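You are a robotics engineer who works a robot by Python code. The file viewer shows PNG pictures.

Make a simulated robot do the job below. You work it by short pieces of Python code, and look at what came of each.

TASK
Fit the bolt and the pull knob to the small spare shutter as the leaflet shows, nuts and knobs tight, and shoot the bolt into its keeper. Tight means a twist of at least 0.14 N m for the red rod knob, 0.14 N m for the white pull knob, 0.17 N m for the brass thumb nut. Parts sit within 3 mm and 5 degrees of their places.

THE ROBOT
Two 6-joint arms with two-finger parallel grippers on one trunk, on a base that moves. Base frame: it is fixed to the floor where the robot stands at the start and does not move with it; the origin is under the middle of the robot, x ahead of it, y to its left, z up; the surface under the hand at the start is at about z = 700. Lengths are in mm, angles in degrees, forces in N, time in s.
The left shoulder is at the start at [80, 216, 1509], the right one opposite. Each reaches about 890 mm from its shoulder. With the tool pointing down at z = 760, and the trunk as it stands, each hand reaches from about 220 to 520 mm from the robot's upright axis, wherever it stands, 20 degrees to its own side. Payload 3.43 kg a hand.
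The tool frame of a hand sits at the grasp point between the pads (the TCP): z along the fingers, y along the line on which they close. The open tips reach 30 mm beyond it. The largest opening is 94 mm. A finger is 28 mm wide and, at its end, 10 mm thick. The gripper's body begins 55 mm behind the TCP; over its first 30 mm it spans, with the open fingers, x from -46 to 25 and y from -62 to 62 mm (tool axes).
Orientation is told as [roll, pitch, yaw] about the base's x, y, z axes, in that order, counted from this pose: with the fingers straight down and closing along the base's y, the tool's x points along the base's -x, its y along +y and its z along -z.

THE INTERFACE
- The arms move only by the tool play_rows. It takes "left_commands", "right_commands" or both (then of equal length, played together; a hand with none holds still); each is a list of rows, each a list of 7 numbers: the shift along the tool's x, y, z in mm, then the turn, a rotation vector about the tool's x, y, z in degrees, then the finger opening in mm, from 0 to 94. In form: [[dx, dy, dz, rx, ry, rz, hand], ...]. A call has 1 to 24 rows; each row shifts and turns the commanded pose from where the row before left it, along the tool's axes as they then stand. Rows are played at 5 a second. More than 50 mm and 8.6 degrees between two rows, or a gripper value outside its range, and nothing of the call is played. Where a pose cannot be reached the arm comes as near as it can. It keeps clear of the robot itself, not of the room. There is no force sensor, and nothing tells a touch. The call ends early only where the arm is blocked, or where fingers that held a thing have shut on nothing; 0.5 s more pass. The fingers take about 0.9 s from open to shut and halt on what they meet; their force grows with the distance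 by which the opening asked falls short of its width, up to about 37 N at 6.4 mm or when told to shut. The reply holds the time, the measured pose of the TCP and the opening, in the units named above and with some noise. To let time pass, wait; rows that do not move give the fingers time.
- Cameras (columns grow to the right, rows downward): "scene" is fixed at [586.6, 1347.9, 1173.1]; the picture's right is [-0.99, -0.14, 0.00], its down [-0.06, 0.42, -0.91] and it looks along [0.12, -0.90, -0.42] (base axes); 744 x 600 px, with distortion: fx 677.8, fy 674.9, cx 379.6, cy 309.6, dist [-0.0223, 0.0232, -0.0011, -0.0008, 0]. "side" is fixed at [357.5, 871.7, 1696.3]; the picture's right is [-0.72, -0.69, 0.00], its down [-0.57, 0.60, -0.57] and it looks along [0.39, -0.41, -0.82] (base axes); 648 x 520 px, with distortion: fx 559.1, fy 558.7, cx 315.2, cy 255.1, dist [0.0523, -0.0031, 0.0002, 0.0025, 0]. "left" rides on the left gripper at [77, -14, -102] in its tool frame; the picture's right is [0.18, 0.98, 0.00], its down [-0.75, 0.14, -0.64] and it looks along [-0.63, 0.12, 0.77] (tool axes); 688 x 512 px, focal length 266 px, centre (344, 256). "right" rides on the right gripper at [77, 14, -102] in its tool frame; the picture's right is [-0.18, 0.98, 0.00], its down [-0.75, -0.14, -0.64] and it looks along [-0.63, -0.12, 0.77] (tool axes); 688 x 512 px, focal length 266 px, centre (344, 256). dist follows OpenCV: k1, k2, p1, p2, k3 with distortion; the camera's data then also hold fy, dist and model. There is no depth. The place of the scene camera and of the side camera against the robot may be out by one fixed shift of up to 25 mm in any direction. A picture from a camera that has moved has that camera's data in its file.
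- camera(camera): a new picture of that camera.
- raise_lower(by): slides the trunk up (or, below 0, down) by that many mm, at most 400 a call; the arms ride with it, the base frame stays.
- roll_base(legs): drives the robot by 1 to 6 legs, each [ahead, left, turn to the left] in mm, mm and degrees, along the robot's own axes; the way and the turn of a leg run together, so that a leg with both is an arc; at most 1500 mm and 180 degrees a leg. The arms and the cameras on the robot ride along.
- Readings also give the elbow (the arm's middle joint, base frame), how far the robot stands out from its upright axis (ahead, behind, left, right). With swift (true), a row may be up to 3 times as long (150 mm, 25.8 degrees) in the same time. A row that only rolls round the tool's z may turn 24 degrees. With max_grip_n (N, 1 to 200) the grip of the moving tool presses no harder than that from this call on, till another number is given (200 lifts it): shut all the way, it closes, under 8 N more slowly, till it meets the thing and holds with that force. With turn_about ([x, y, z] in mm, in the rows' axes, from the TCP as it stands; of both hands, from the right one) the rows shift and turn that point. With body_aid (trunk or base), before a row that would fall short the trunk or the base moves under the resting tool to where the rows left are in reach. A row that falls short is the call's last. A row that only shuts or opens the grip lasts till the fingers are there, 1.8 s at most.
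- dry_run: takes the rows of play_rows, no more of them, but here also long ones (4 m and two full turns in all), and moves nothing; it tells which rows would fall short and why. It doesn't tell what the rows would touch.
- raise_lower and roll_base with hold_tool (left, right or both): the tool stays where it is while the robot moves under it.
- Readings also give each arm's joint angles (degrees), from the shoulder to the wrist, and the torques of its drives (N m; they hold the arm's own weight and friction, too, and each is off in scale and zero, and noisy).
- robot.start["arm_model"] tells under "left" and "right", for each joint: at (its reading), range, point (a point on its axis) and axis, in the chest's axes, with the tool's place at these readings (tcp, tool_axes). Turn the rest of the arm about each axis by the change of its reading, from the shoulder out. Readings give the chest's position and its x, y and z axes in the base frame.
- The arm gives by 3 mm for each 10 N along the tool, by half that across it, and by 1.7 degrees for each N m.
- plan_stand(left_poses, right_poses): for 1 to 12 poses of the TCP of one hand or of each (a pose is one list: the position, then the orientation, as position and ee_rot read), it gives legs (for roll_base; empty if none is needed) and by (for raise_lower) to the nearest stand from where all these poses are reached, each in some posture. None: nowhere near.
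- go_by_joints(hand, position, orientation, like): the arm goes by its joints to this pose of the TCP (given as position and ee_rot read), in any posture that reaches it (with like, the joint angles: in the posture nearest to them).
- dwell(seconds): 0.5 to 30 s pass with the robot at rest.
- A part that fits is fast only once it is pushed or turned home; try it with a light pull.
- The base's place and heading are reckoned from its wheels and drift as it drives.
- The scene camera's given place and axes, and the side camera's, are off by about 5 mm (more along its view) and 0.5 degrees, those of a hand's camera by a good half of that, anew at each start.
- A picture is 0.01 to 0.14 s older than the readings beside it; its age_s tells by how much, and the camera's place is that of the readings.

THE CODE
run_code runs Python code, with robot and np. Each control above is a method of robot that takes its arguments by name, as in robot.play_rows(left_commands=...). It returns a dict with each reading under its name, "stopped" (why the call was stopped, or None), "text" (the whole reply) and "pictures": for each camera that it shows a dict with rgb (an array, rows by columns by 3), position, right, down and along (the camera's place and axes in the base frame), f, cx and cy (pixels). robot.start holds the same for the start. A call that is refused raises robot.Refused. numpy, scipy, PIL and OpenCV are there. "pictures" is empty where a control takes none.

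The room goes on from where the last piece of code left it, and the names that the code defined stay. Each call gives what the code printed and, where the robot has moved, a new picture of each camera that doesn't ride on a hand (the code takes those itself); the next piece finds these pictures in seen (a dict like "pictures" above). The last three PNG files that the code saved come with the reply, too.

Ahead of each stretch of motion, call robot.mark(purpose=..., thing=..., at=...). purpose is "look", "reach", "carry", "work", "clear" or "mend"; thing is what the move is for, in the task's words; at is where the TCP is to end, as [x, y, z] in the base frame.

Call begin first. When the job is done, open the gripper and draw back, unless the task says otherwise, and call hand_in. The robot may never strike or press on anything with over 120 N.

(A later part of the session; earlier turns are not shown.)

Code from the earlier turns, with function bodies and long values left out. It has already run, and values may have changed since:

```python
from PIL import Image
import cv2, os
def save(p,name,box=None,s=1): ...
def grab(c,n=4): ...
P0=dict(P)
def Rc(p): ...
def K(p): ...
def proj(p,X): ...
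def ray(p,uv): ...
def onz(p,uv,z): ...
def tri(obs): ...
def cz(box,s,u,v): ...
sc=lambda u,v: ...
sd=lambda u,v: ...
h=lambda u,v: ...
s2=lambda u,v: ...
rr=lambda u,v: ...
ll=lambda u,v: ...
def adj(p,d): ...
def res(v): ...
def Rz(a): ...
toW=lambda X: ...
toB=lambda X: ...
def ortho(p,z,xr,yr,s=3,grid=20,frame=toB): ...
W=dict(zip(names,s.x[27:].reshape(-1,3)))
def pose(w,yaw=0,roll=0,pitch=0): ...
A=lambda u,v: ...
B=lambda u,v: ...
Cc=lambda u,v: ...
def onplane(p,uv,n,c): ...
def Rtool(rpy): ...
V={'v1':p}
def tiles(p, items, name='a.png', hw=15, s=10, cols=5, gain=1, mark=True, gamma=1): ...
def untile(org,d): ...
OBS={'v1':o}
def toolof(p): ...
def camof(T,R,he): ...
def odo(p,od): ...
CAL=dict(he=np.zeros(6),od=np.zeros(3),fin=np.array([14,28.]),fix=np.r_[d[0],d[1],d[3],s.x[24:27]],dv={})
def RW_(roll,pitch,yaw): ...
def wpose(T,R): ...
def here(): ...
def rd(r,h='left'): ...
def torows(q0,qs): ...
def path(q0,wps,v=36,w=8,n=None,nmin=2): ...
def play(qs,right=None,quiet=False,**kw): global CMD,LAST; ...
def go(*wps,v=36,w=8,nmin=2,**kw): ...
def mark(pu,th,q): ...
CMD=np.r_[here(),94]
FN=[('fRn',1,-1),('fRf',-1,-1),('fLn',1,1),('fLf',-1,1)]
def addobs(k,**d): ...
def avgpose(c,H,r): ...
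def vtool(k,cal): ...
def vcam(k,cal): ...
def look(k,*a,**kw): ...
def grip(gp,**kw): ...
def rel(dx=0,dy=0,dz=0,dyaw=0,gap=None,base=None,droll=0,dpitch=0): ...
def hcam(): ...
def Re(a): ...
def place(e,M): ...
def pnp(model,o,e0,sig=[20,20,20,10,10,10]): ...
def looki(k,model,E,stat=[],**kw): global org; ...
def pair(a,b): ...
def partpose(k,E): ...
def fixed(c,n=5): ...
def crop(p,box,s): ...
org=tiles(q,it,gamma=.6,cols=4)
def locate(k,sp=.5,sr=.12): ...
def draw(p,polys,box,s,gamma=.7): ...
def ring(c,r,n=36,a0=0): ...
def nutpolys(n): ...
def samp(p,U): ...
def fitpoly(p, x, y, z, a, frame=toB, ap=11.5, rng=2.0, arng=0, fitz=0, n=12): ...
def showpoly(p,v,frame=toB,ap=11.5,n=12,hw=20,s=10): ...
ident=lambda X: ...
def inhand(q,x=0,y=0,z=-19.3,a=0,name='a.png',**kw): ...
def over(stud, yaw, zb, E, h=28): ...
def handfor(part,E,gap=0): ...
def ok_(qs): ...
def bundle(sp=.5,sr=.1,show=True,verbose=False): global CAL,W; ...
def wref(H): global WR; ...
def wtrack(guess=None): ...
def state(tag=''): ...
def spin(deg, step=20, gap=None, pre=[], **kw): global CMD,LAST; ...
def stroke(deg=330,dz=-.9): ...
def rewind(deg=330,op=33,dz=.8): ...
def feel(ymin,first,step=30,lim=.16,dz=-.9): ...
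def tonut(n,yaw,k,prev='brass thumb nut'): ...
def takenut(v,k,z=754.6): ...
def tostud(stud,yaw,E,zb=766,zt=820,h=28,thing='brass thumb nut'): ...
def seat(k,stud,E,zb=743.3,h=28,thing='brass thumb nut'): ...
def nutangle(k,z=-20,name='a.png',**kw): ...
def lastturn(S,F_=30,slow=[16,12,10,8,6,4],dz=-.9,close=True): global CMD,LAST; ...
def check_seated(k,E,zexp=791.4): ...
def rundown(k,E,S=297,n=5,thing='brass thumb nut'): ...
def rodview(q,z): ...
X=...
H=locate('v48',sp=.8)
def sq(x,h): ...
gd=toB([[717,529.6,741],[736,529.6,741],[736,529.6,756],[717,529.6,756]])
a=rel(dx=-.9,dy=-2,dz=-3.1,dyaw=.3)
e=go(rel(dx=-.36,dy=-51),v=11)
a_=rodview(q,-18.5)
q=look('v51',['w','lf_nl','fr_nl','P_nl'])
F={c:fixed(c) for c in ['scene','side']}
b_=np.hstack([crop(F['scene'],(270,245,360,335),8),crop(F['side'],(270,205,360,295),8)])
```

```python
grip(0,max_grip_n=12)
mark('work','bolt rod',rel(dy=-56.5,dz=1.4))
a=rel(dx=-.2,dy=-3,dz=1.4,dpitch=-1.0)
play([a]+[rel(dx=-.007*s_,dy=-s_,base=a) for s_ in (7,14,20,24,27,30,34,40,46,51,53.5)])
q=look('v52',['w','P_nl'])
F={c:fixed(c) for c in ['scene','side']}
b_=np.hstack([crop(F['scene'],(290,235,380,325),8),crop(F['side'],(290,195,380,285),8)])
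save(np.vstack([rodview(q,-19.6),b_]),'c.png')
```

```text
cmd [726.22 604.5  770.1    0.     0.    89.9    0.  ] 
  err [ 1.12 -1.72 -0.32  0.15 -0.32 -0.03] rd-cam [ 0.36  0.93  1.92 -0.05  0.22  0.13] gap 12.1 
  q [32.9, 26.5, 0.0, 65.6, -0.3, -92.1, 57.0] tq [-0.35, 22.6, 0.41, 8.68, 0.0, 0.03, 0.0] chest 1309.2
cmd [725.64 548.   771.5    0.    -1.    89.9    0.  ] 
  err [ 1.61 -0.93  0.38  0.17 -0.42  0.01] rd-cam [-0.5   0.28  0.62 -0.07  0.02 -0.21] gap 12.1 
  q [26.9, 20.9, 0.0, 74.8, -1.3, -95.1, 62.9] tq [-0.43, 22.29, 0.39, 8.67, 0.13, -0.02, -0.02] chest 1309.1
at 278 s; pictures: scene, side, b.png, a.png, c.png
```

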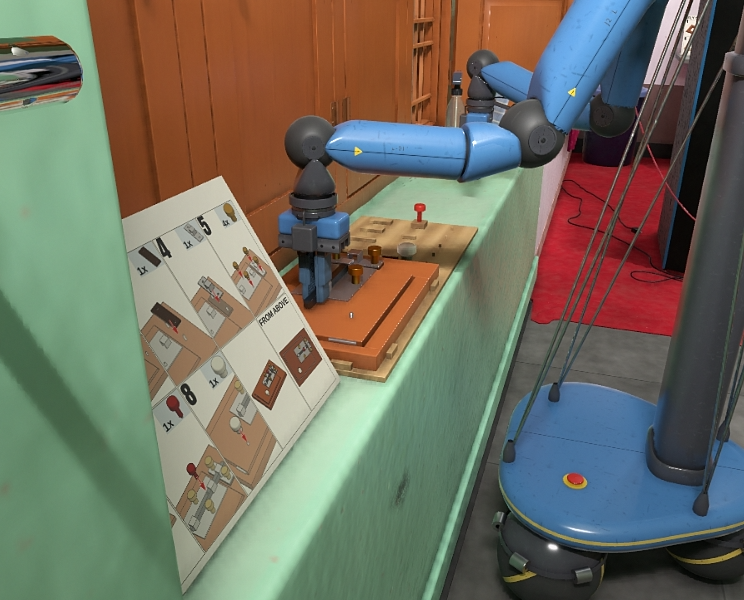

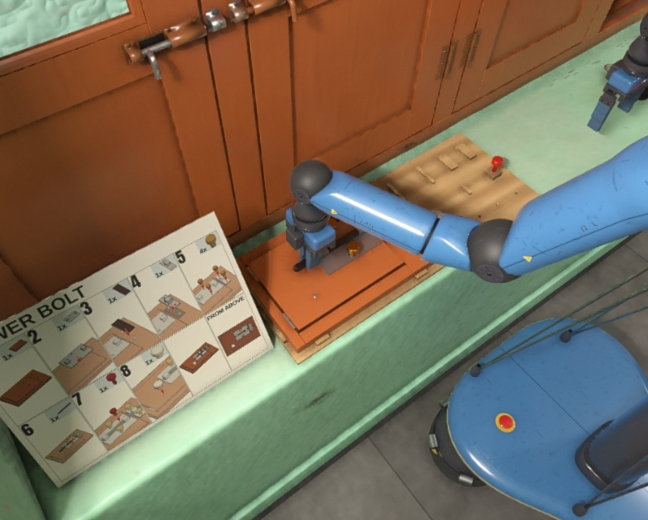

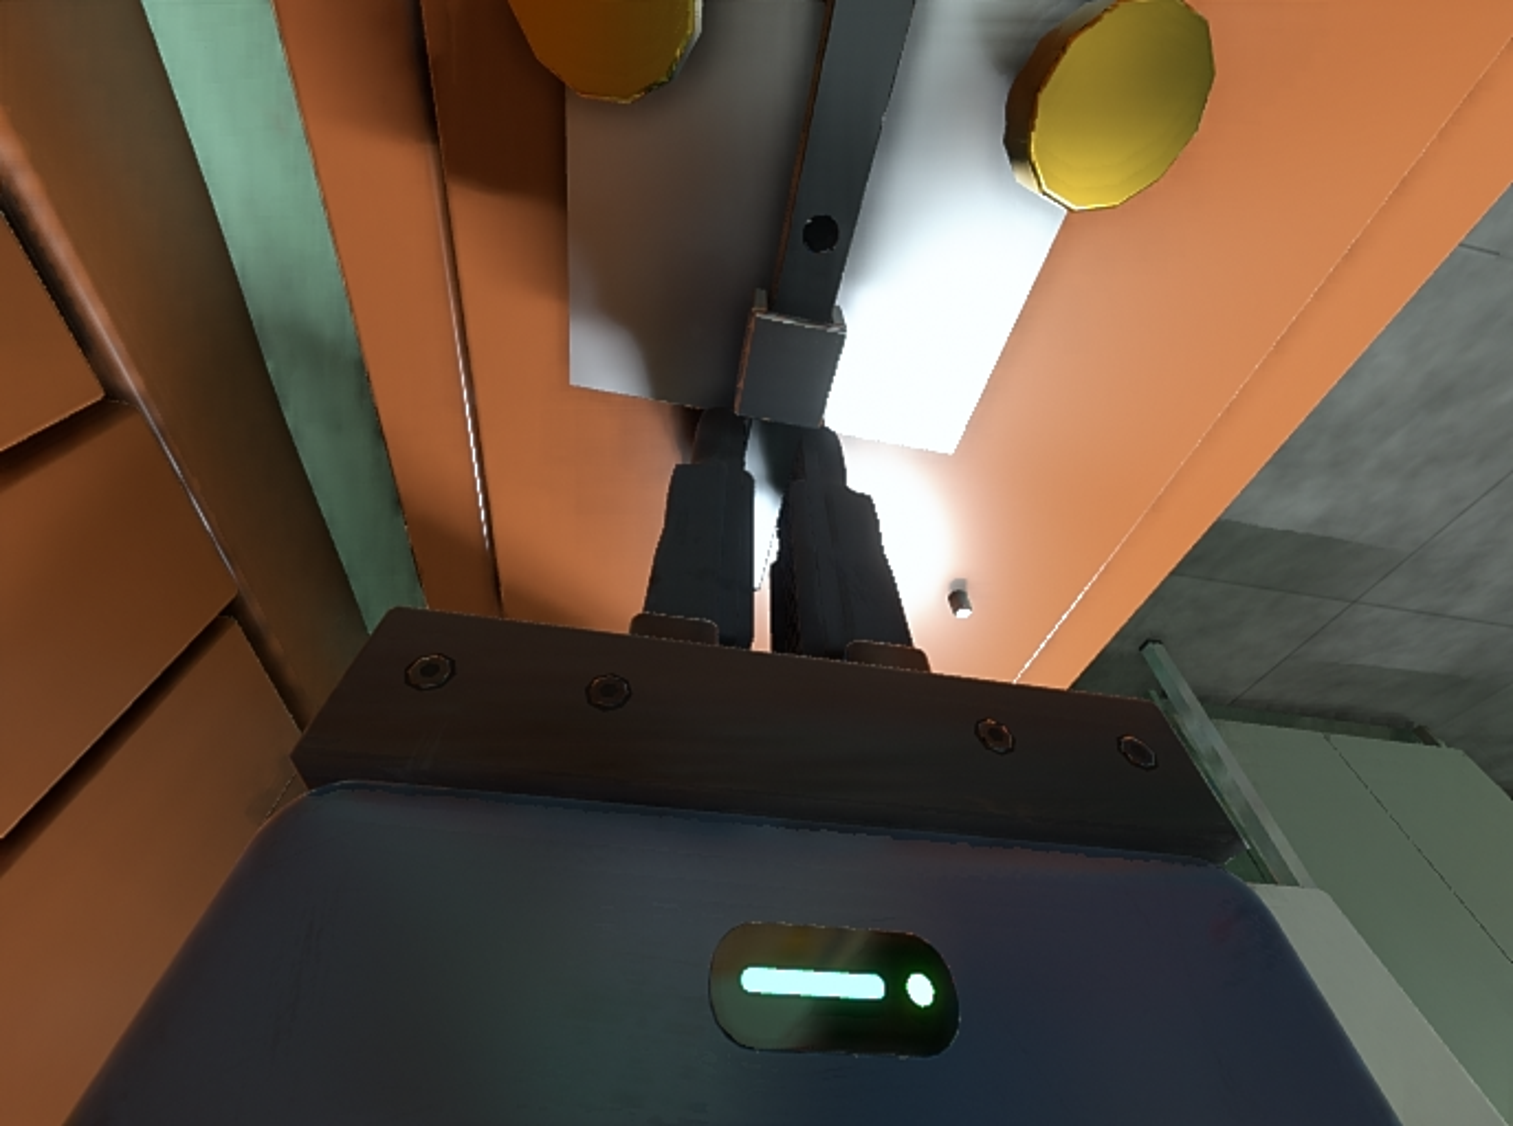

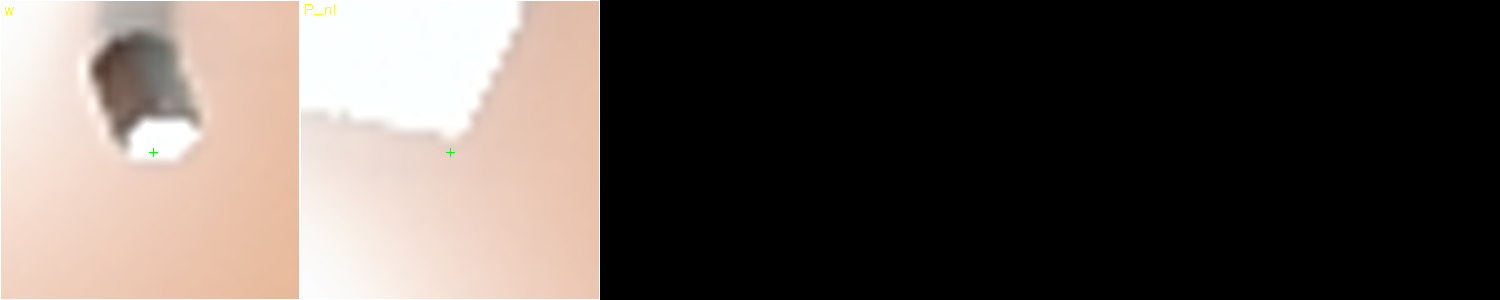

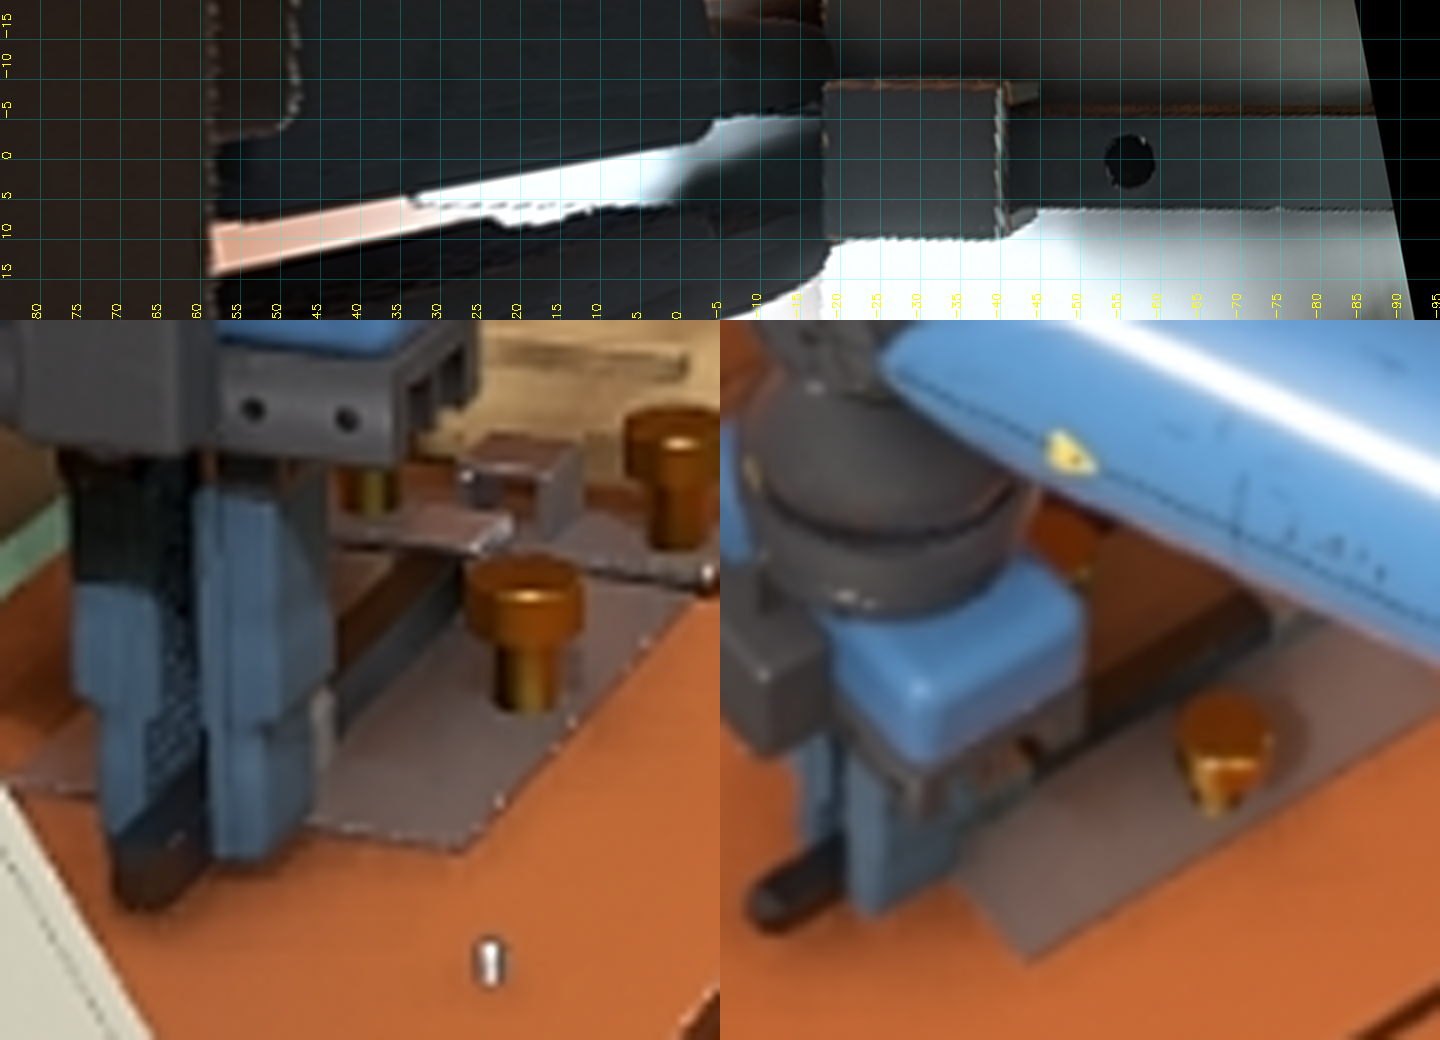

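```python
print(FN); print({k:toW(v).round(1).tolist() for k,v in W.items()})
ps=fixed('scene',8);pd=fixed('side',8)
save(ps,'a.png',s=2);save(pd,'b.png',s=2)
save(P0['scene'],'c.png',s=2)
```

```text
[('fRn', 1, -1), ('fRf', -1, -1), ('fLn', 1, 1), ('fLf', -1, 1)]
{'tray_fr': [841.3, 6.3, 706.8], 'tray_nr': [572.9, 6.7, 706.8], 'tray_nl': [571.7, 687.2, 706.8], 'fr_fr': [825.6, 318.1, 731.7], 'fr_nr': [587.8, 318.6, 731.8], 'fr_nl': [587.3, 677.9, 731.7], 'lf_nr': [615.0, 393.9, 737.1], 'lf_nl': [615.1, 654.9, 737.0], 'kf': [762.6, 369.4, 749.1], 'kn': [690.6, 369.4, 749.1], 'pf': [763.0, 467.3, 748.9], 'pn': [690.9, 467.4, 748.9], 'w': [655.3, 587.5, 745.9], 'plh_f': [758.2, 157.3, 719.5], 'plh_n': [687.2, 145.2, 719.5], 'pl_fr': [781.5, 90.4, 719.5], 'pl_nr': [687.1, 74.6, 719.5], 'pl_nl': [663.8, 212.0, 719.5], 'pk_r': [814.3, 153.5, 726.4], 'pk_l': [810.8, 224.7, 715.6], 'kh_f': [785.6, 273.3, 719.4], 'kh_n': [713.9, 267.0, 719.4], 'peg': [621.9, 45.5, 710.7], 'rodh': [588.1, 122.6, 721.6], 'n4': [621.4, 107.9, 735.9], 'n3': [621.4, 162.7, 735.9], 'n2': [621.3, 217.8, 735.9], 'n1': [621.3, 272.6, 735.9], 'red': [694.2, 48.4, 757.2], 'white': [662.9, 260.5, 738.5], 'pl_fl': [758.2, 228.0, 719.5], 'gl_nr': [707.0, 189.4, 734.6], 'gl_nl': [703.3, 210.7, 734.6], 'gl_fl': [721.6, 213.8, 734.6], 'gl_fr': [725.3, 192.6, 734.6], 'gr_nr': [724.5, 89.0, 734.6], 'gr_nl': [720.6, 110.1, 734.6], 'gr_fl': [738.9, 113.5, 734.6], 'gr_fr': [742.7, 92.1, 734.6], 'pk_c1': [831.1, 142.7, 728.0], 'pk_c2': [801.1, 141.2, 728.0], 'pk_c3': [826.6, 237.4, 713.6], 'pk_c4': [796.7, 236.0, 713.6], 'h1': [753.9, 227.7, 714.0], 'h2': [820.0, 199.3, 714.0], 'c1': [748.8, 246.3, 714.0], 'c2': [736.9, 217.9, 714.0], 'c3': [824.4, 180.3, 714.0], 'c4': [836.8, 209.5, 714.0], 'k1': [703.4, 250.5, 719.3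], 'k2': [798.9, 258.5, 719.4], 'k3': [701.9, 281.7, 719.5], 'k4': [797.2, 289.8, 719.5], 'P_nl': [678.6, 537.7, 740.3]}
at 278 s; pictures: a.png, b.png, c.png
```

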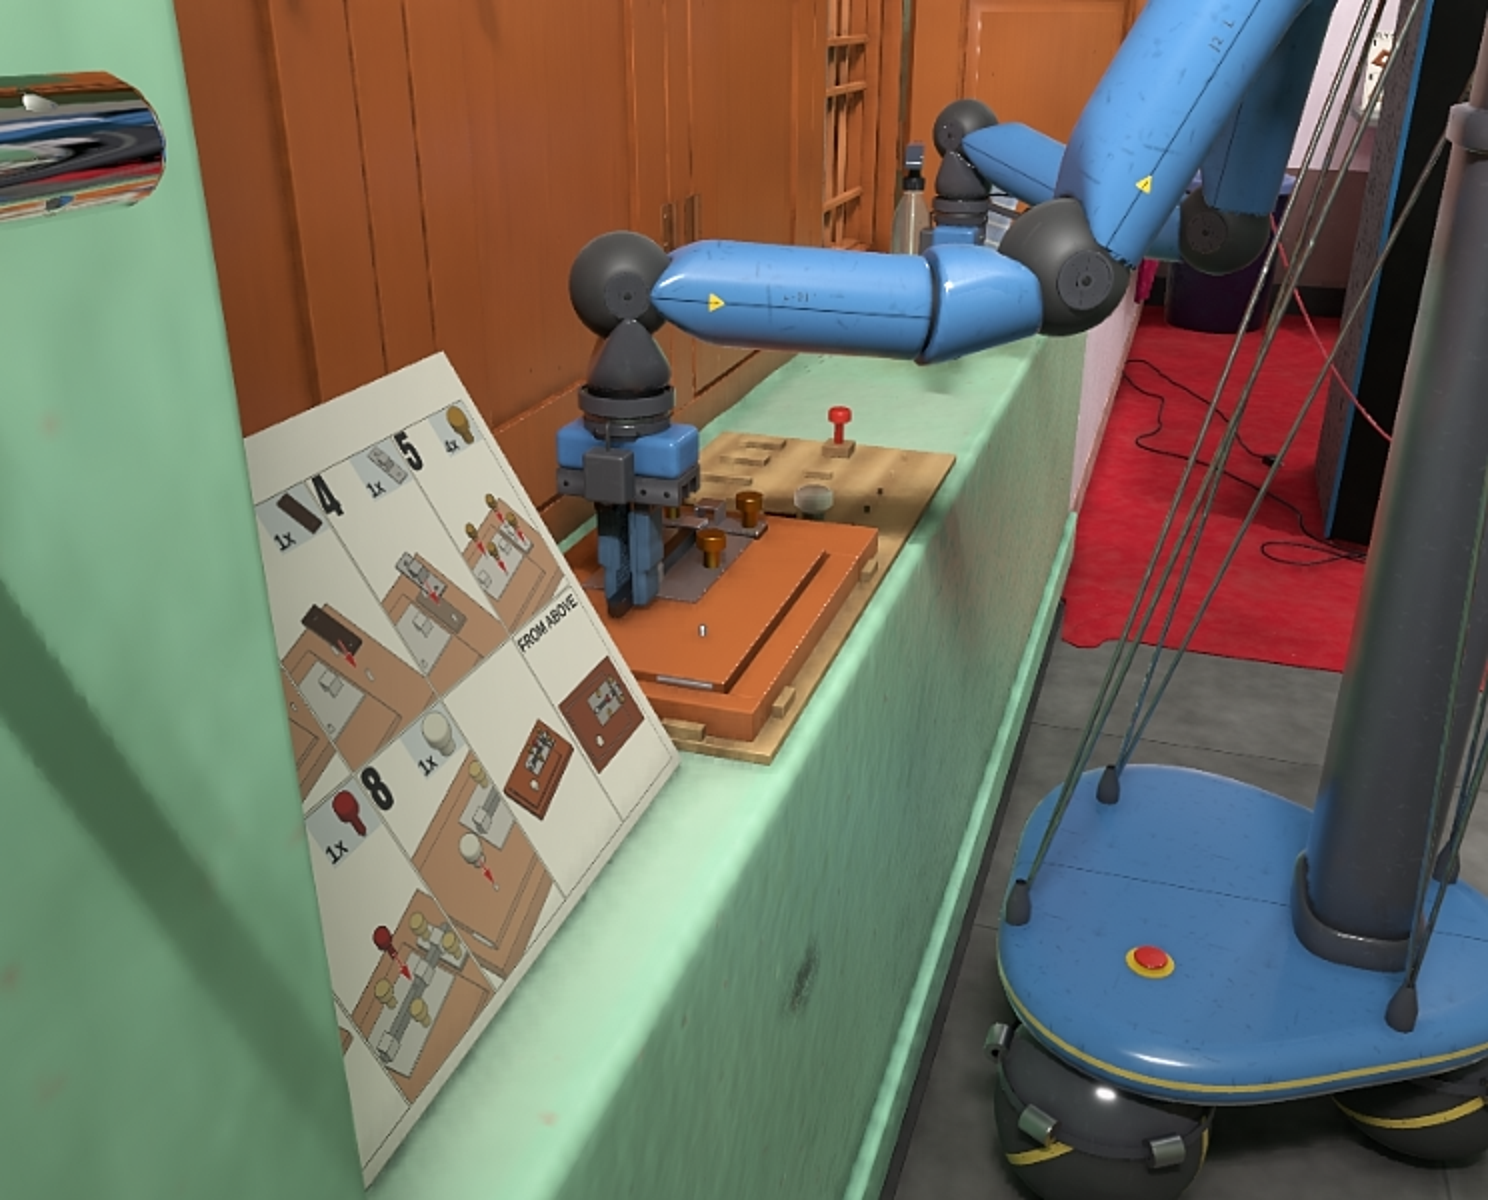

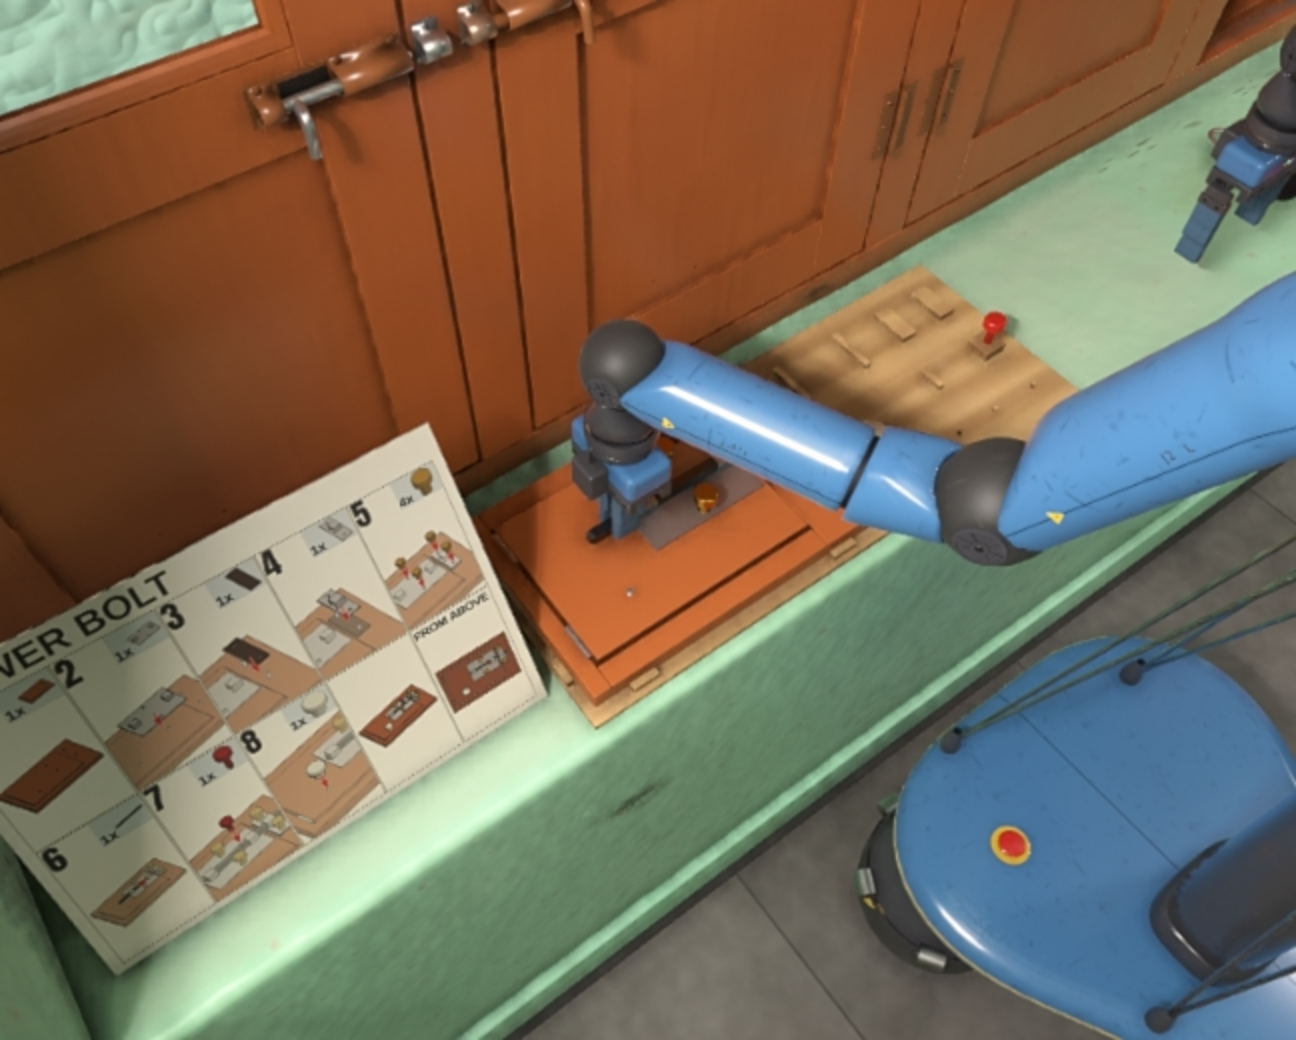

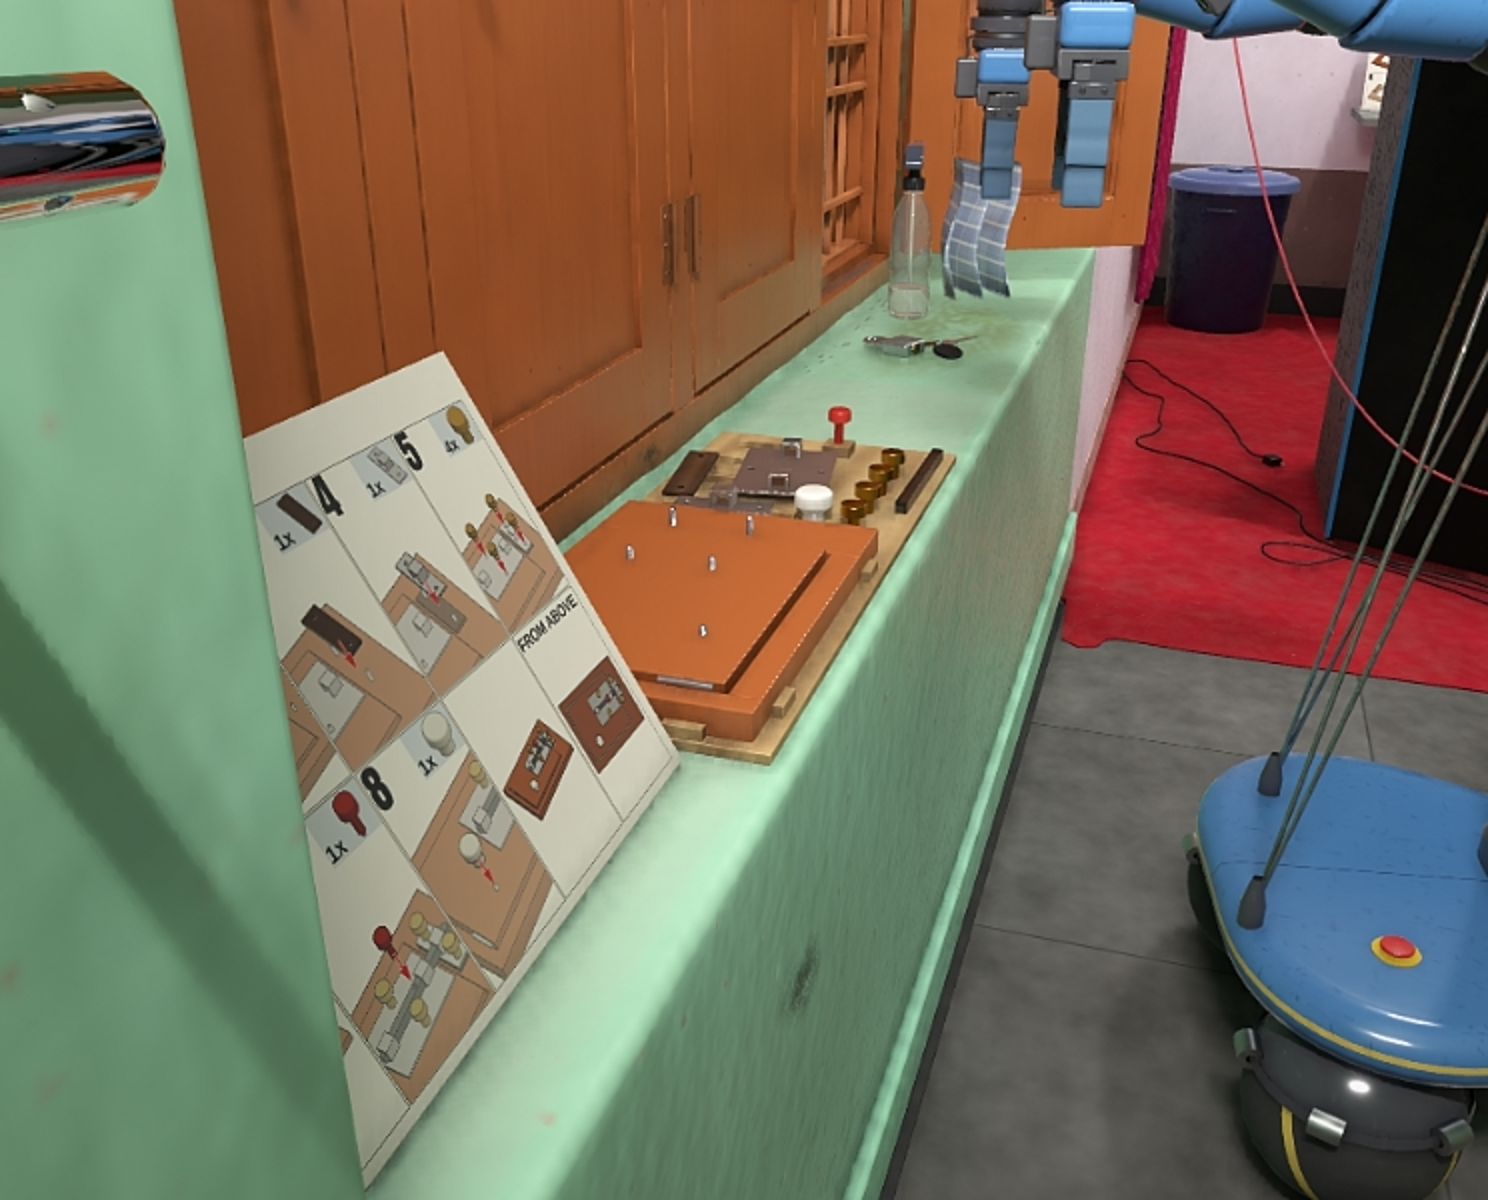

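```python
ps=fixed('scene',16)
a=crop(ps,(145,385,205,445),10);b=crop(ps,(165,440,245,540),6);c=crop(ps,(400,195,440,235),15)
save(np.hstack([a,b,c]),'a.png')
a=crop(ps,(195,345,245,395),12);b=crop(ps,(210,400,260,450),12);c=crop(P0['scene'],(385,230,425,270),15)
save(np.hstack([a,b,c]),'c.png')
save(vcam('v52',CAL),'b.png',s=2.2)
print(org)
```

```text
{'w': (422, 265, 0, 0, 10), 'P_nl': (417, 193, 300, 0, 10)}
at 278 s; pictures: a.png, c.png, b.png
```

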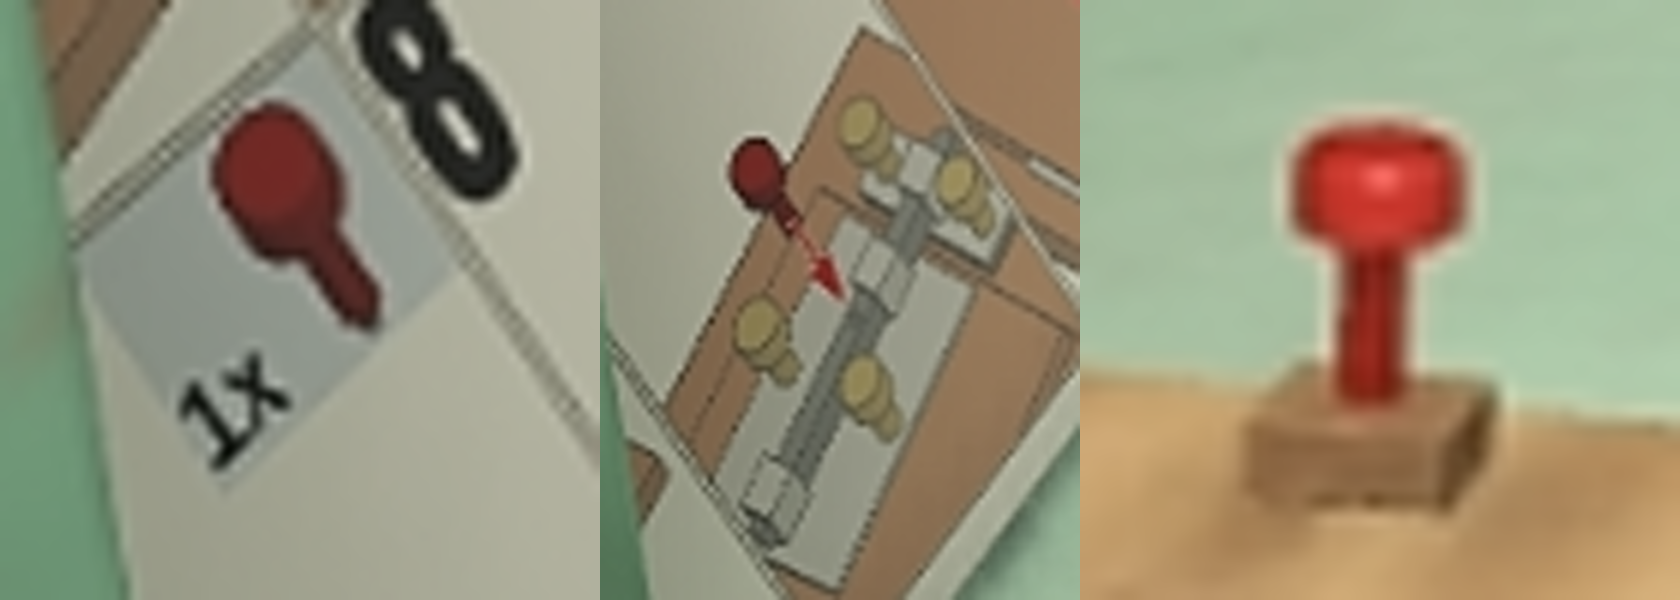

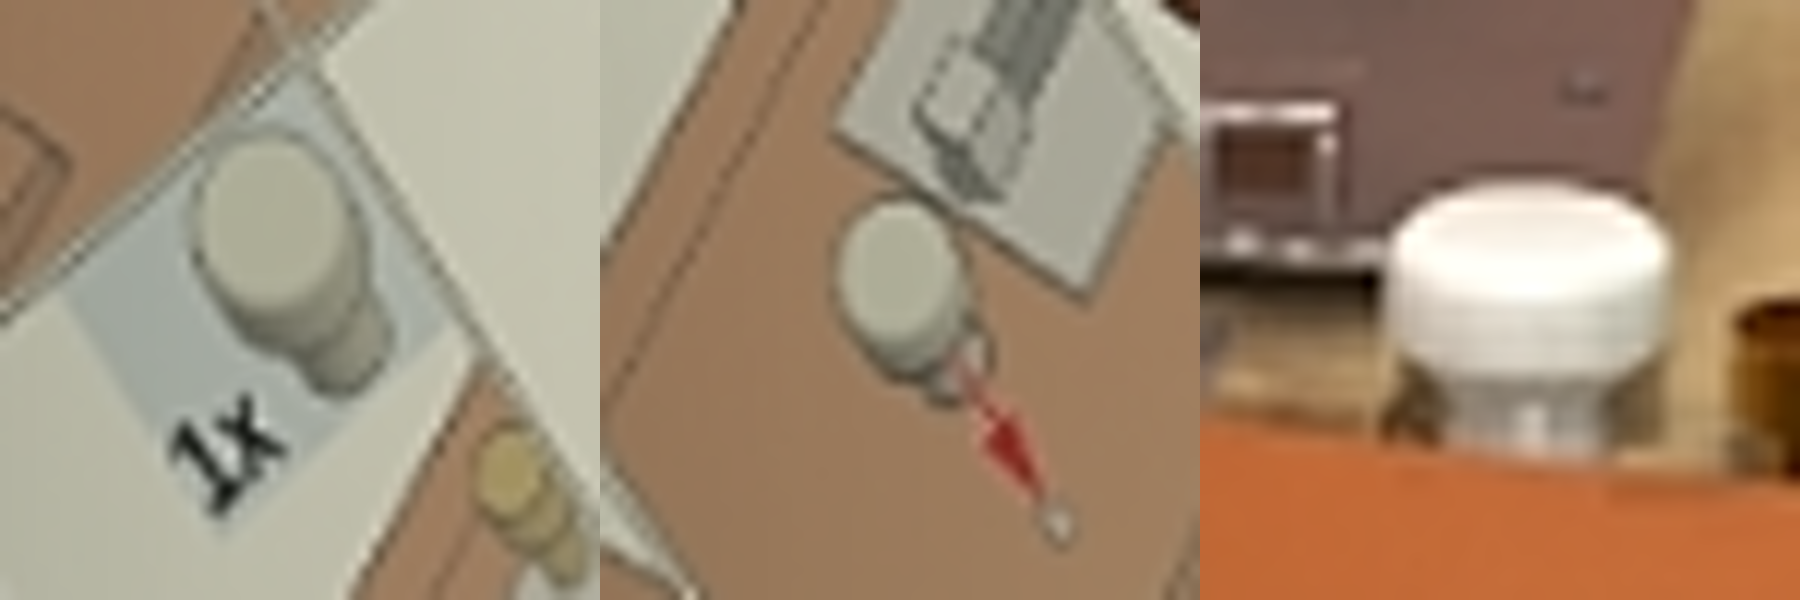

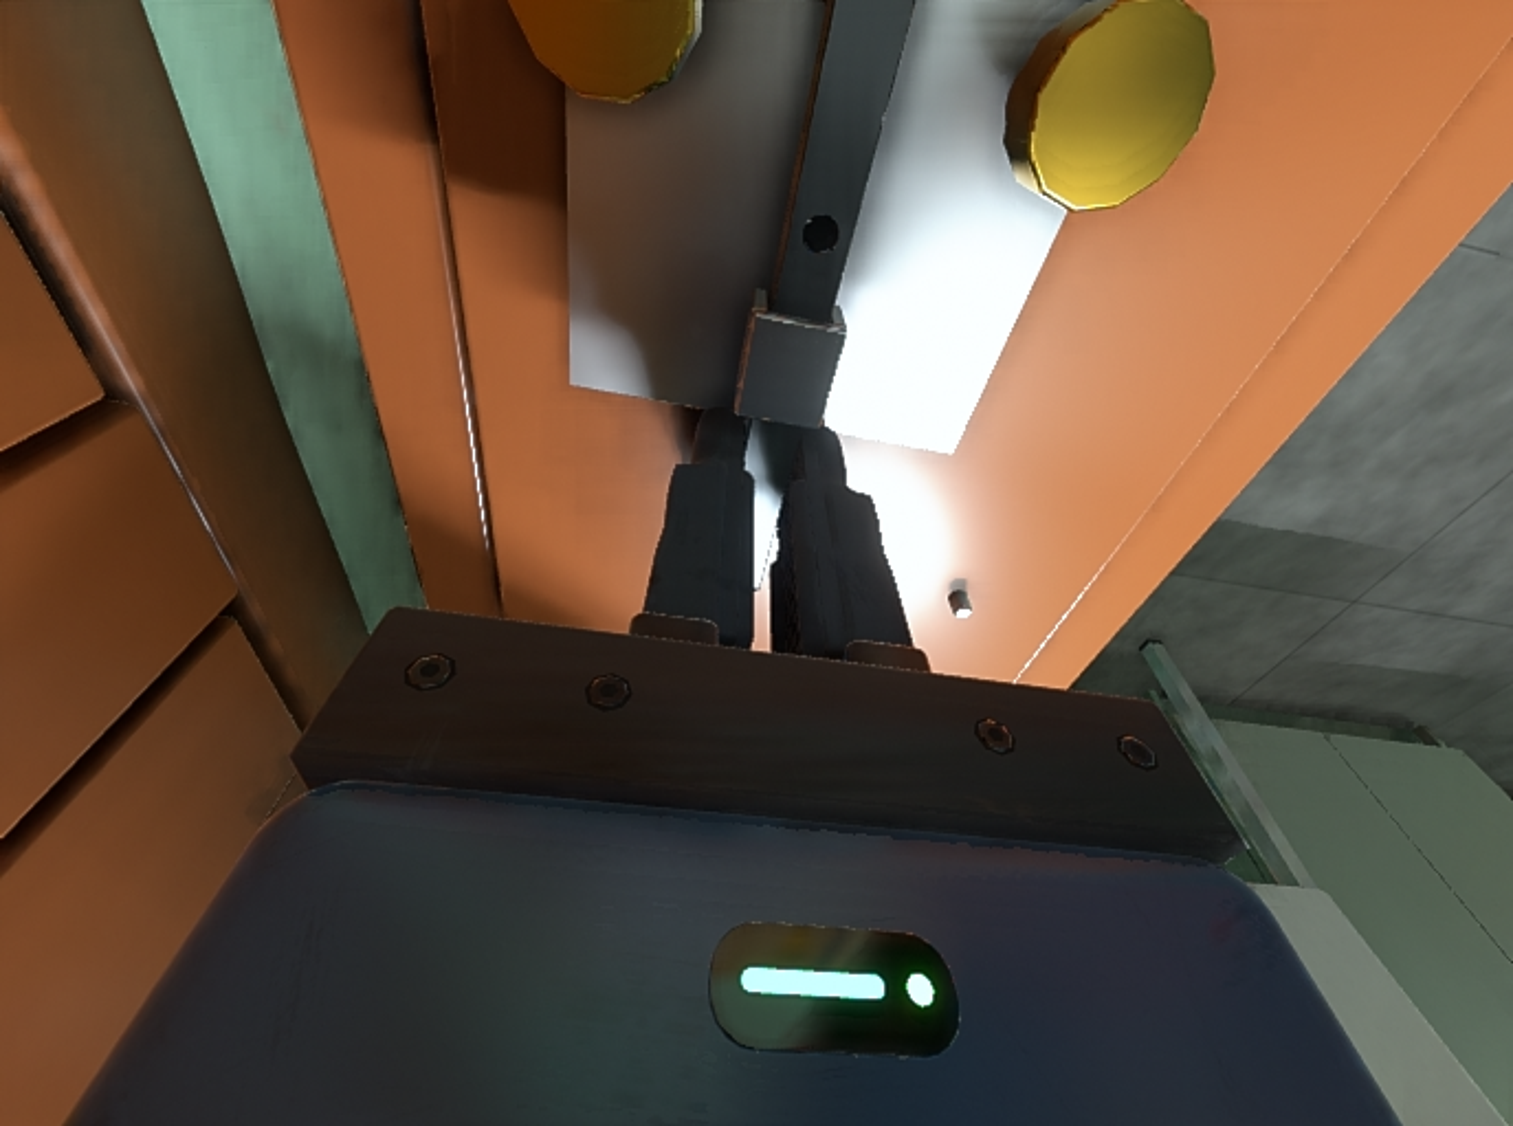

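```python
addobs('v52',w=(163,138),P_nl=(460,139));H=locate('v52',sp=.7);q=vcam('v52',CAL)
print('hole',toW(onz(q,Cc(820,233),753)))
v,s_=fitpoly(q,726.3,492,753,0,ap=3.4,rng=2,n=16);print(v,s_)
R=toW(W['red'])
t=np.array([R[0],R[1],800,0,0,90,42.])
mark('clear','rod',rel(dz=40))
grip(22,quiet=True)
mark('reach','red rod knob',rel(dz=-29,base=t))
play(ok_(path(CMD,[rel(dz=16,dpitch=.3),rel(dz=38,dy=-14,dpitch=1,gap=26),rel(dx=1,dy=25,dz=16,base=t),t],v=36)))
q=look('v53',['red','tray_fr','tray_nr','peg'])
```

```text
v52 pose-cmd [ 1.37  0.12  0.95  0.1  -0.29 -0.09] res px [-0.1  0.3  0.  -0.1]
hole [726.84 492.02 753.  ]
[726.72 492.24 753.     1.49] 1.9016491174697876
cmd [694.19  48.44 800.     0.     0.    90.    42.  ] 
  err [ 2.43 -0.08 -1.2   0.07 -0.5   0.09] rd-cam [-1.13 -0.95  1.   -0.27  0.1  -0.09] gap 41.6 
  q [-34.8, 21.6, 0.0, 78.6, -0.4, -100.3, 124.8] tq [-0.4, 21.24, 0.39, 8.89, 0.1, 0.08, -0.05] chest 1309.2
at 283 s; pictures: scene, side, b.png, a.png
```

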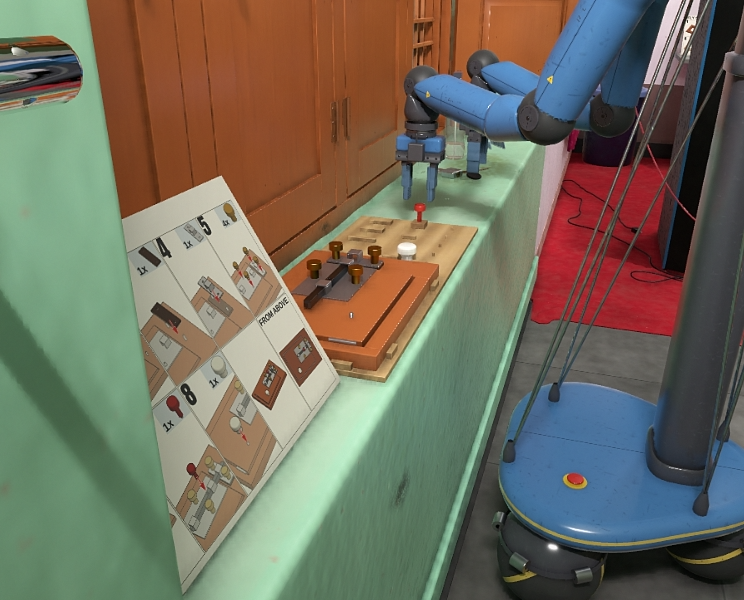

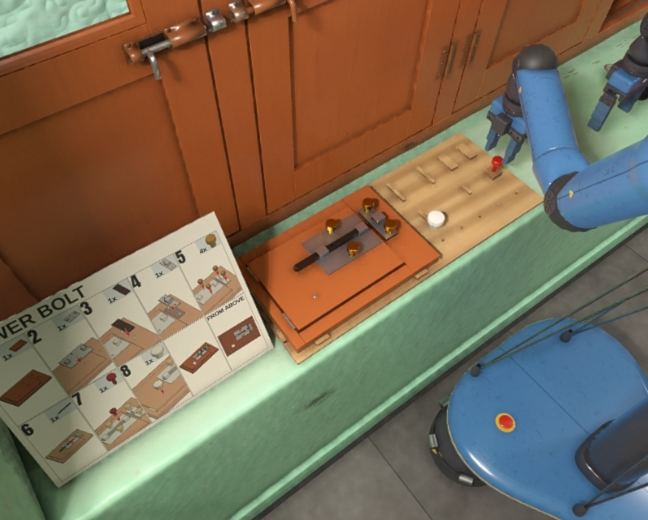

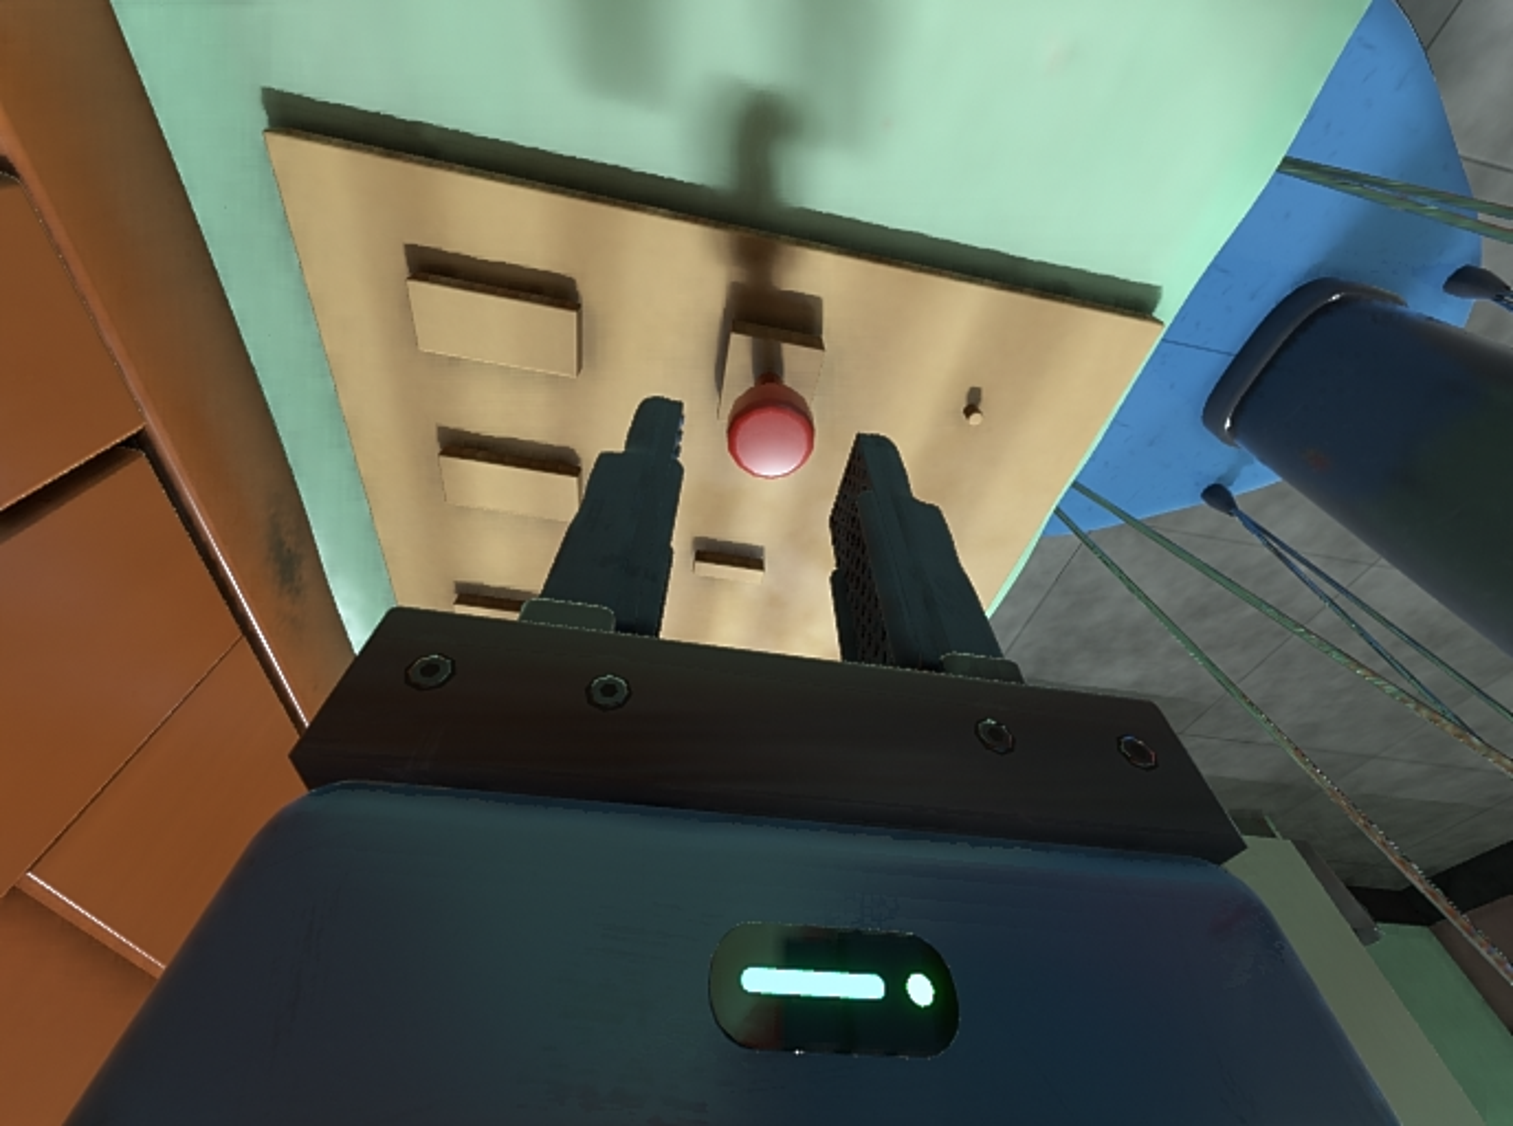

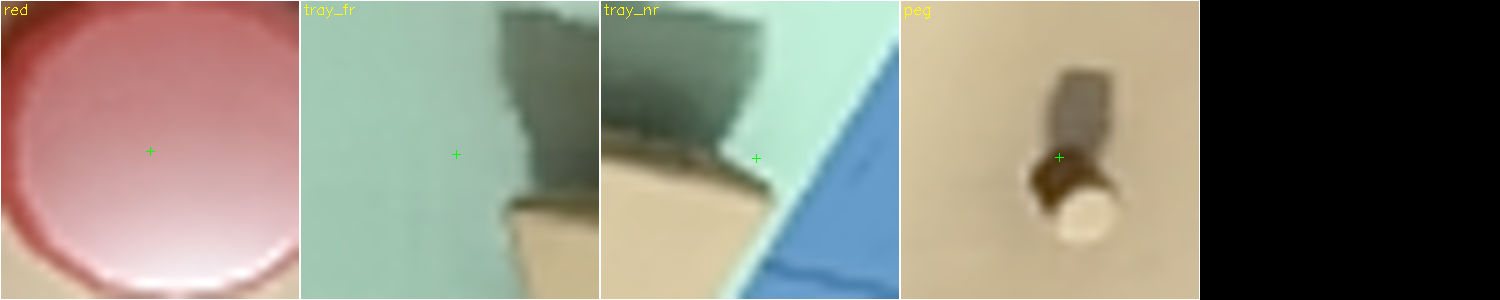

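```python
addobs('v53',tray_fr=(505,213),tray_nr=(772,200),peg=(1085,215))
for n in ['tray_fr','tray_nr','peg','red']: print(n,[k for k in OBS if n in OBS[k]])
ims=[];ks=[]
for k in V:
    try: p=vcam(k,CAL)
    except Exception as e: continue
    u=proj(p,W['red']);d=(W['red']-p['position'])@p['along']
    if d>0 and d<330 and 25<u[0]<663 and 25<u[1]<300:
        h=int(30*266/d);b=[int(u[0])-h,int(u[1])-h,int(u[0])+h,int(u[1])+h]
        im=np.array(Image.fromarray(p['rgb']).crop(b).resize((300,300),Image.BICUBIC));cv2.putText(im,k,(2,14),0,.5,(255,255,0),1);cv2.drawMarker(im,(150,150),(0,255,0),0,7)
        ims.append(im);ks.append(k)
print(ks)
while len(ims)%5: ims.append(ims[0]*0)
save(np.vstack([np.hstack(ims[i:i+5]) for i in range(0,len(ims),5)]),'a.png')
save(crop(V['v53'],(300,130,400,230),10),'b.png')
```

```text
tray_fr ['scene', 'side', 'left', 'right', 'v2', 'v9', 'v53']
tray_nr ['scene', 'left', 'right', 'v8', 'v41', 'v53']
peg ['side', 'left', 'right', 'v53']
red ['scene', 'side', 'left', 'right']
['v2', 'v41', 'v53']
at 283 s; pictures: a.png, b.png
```

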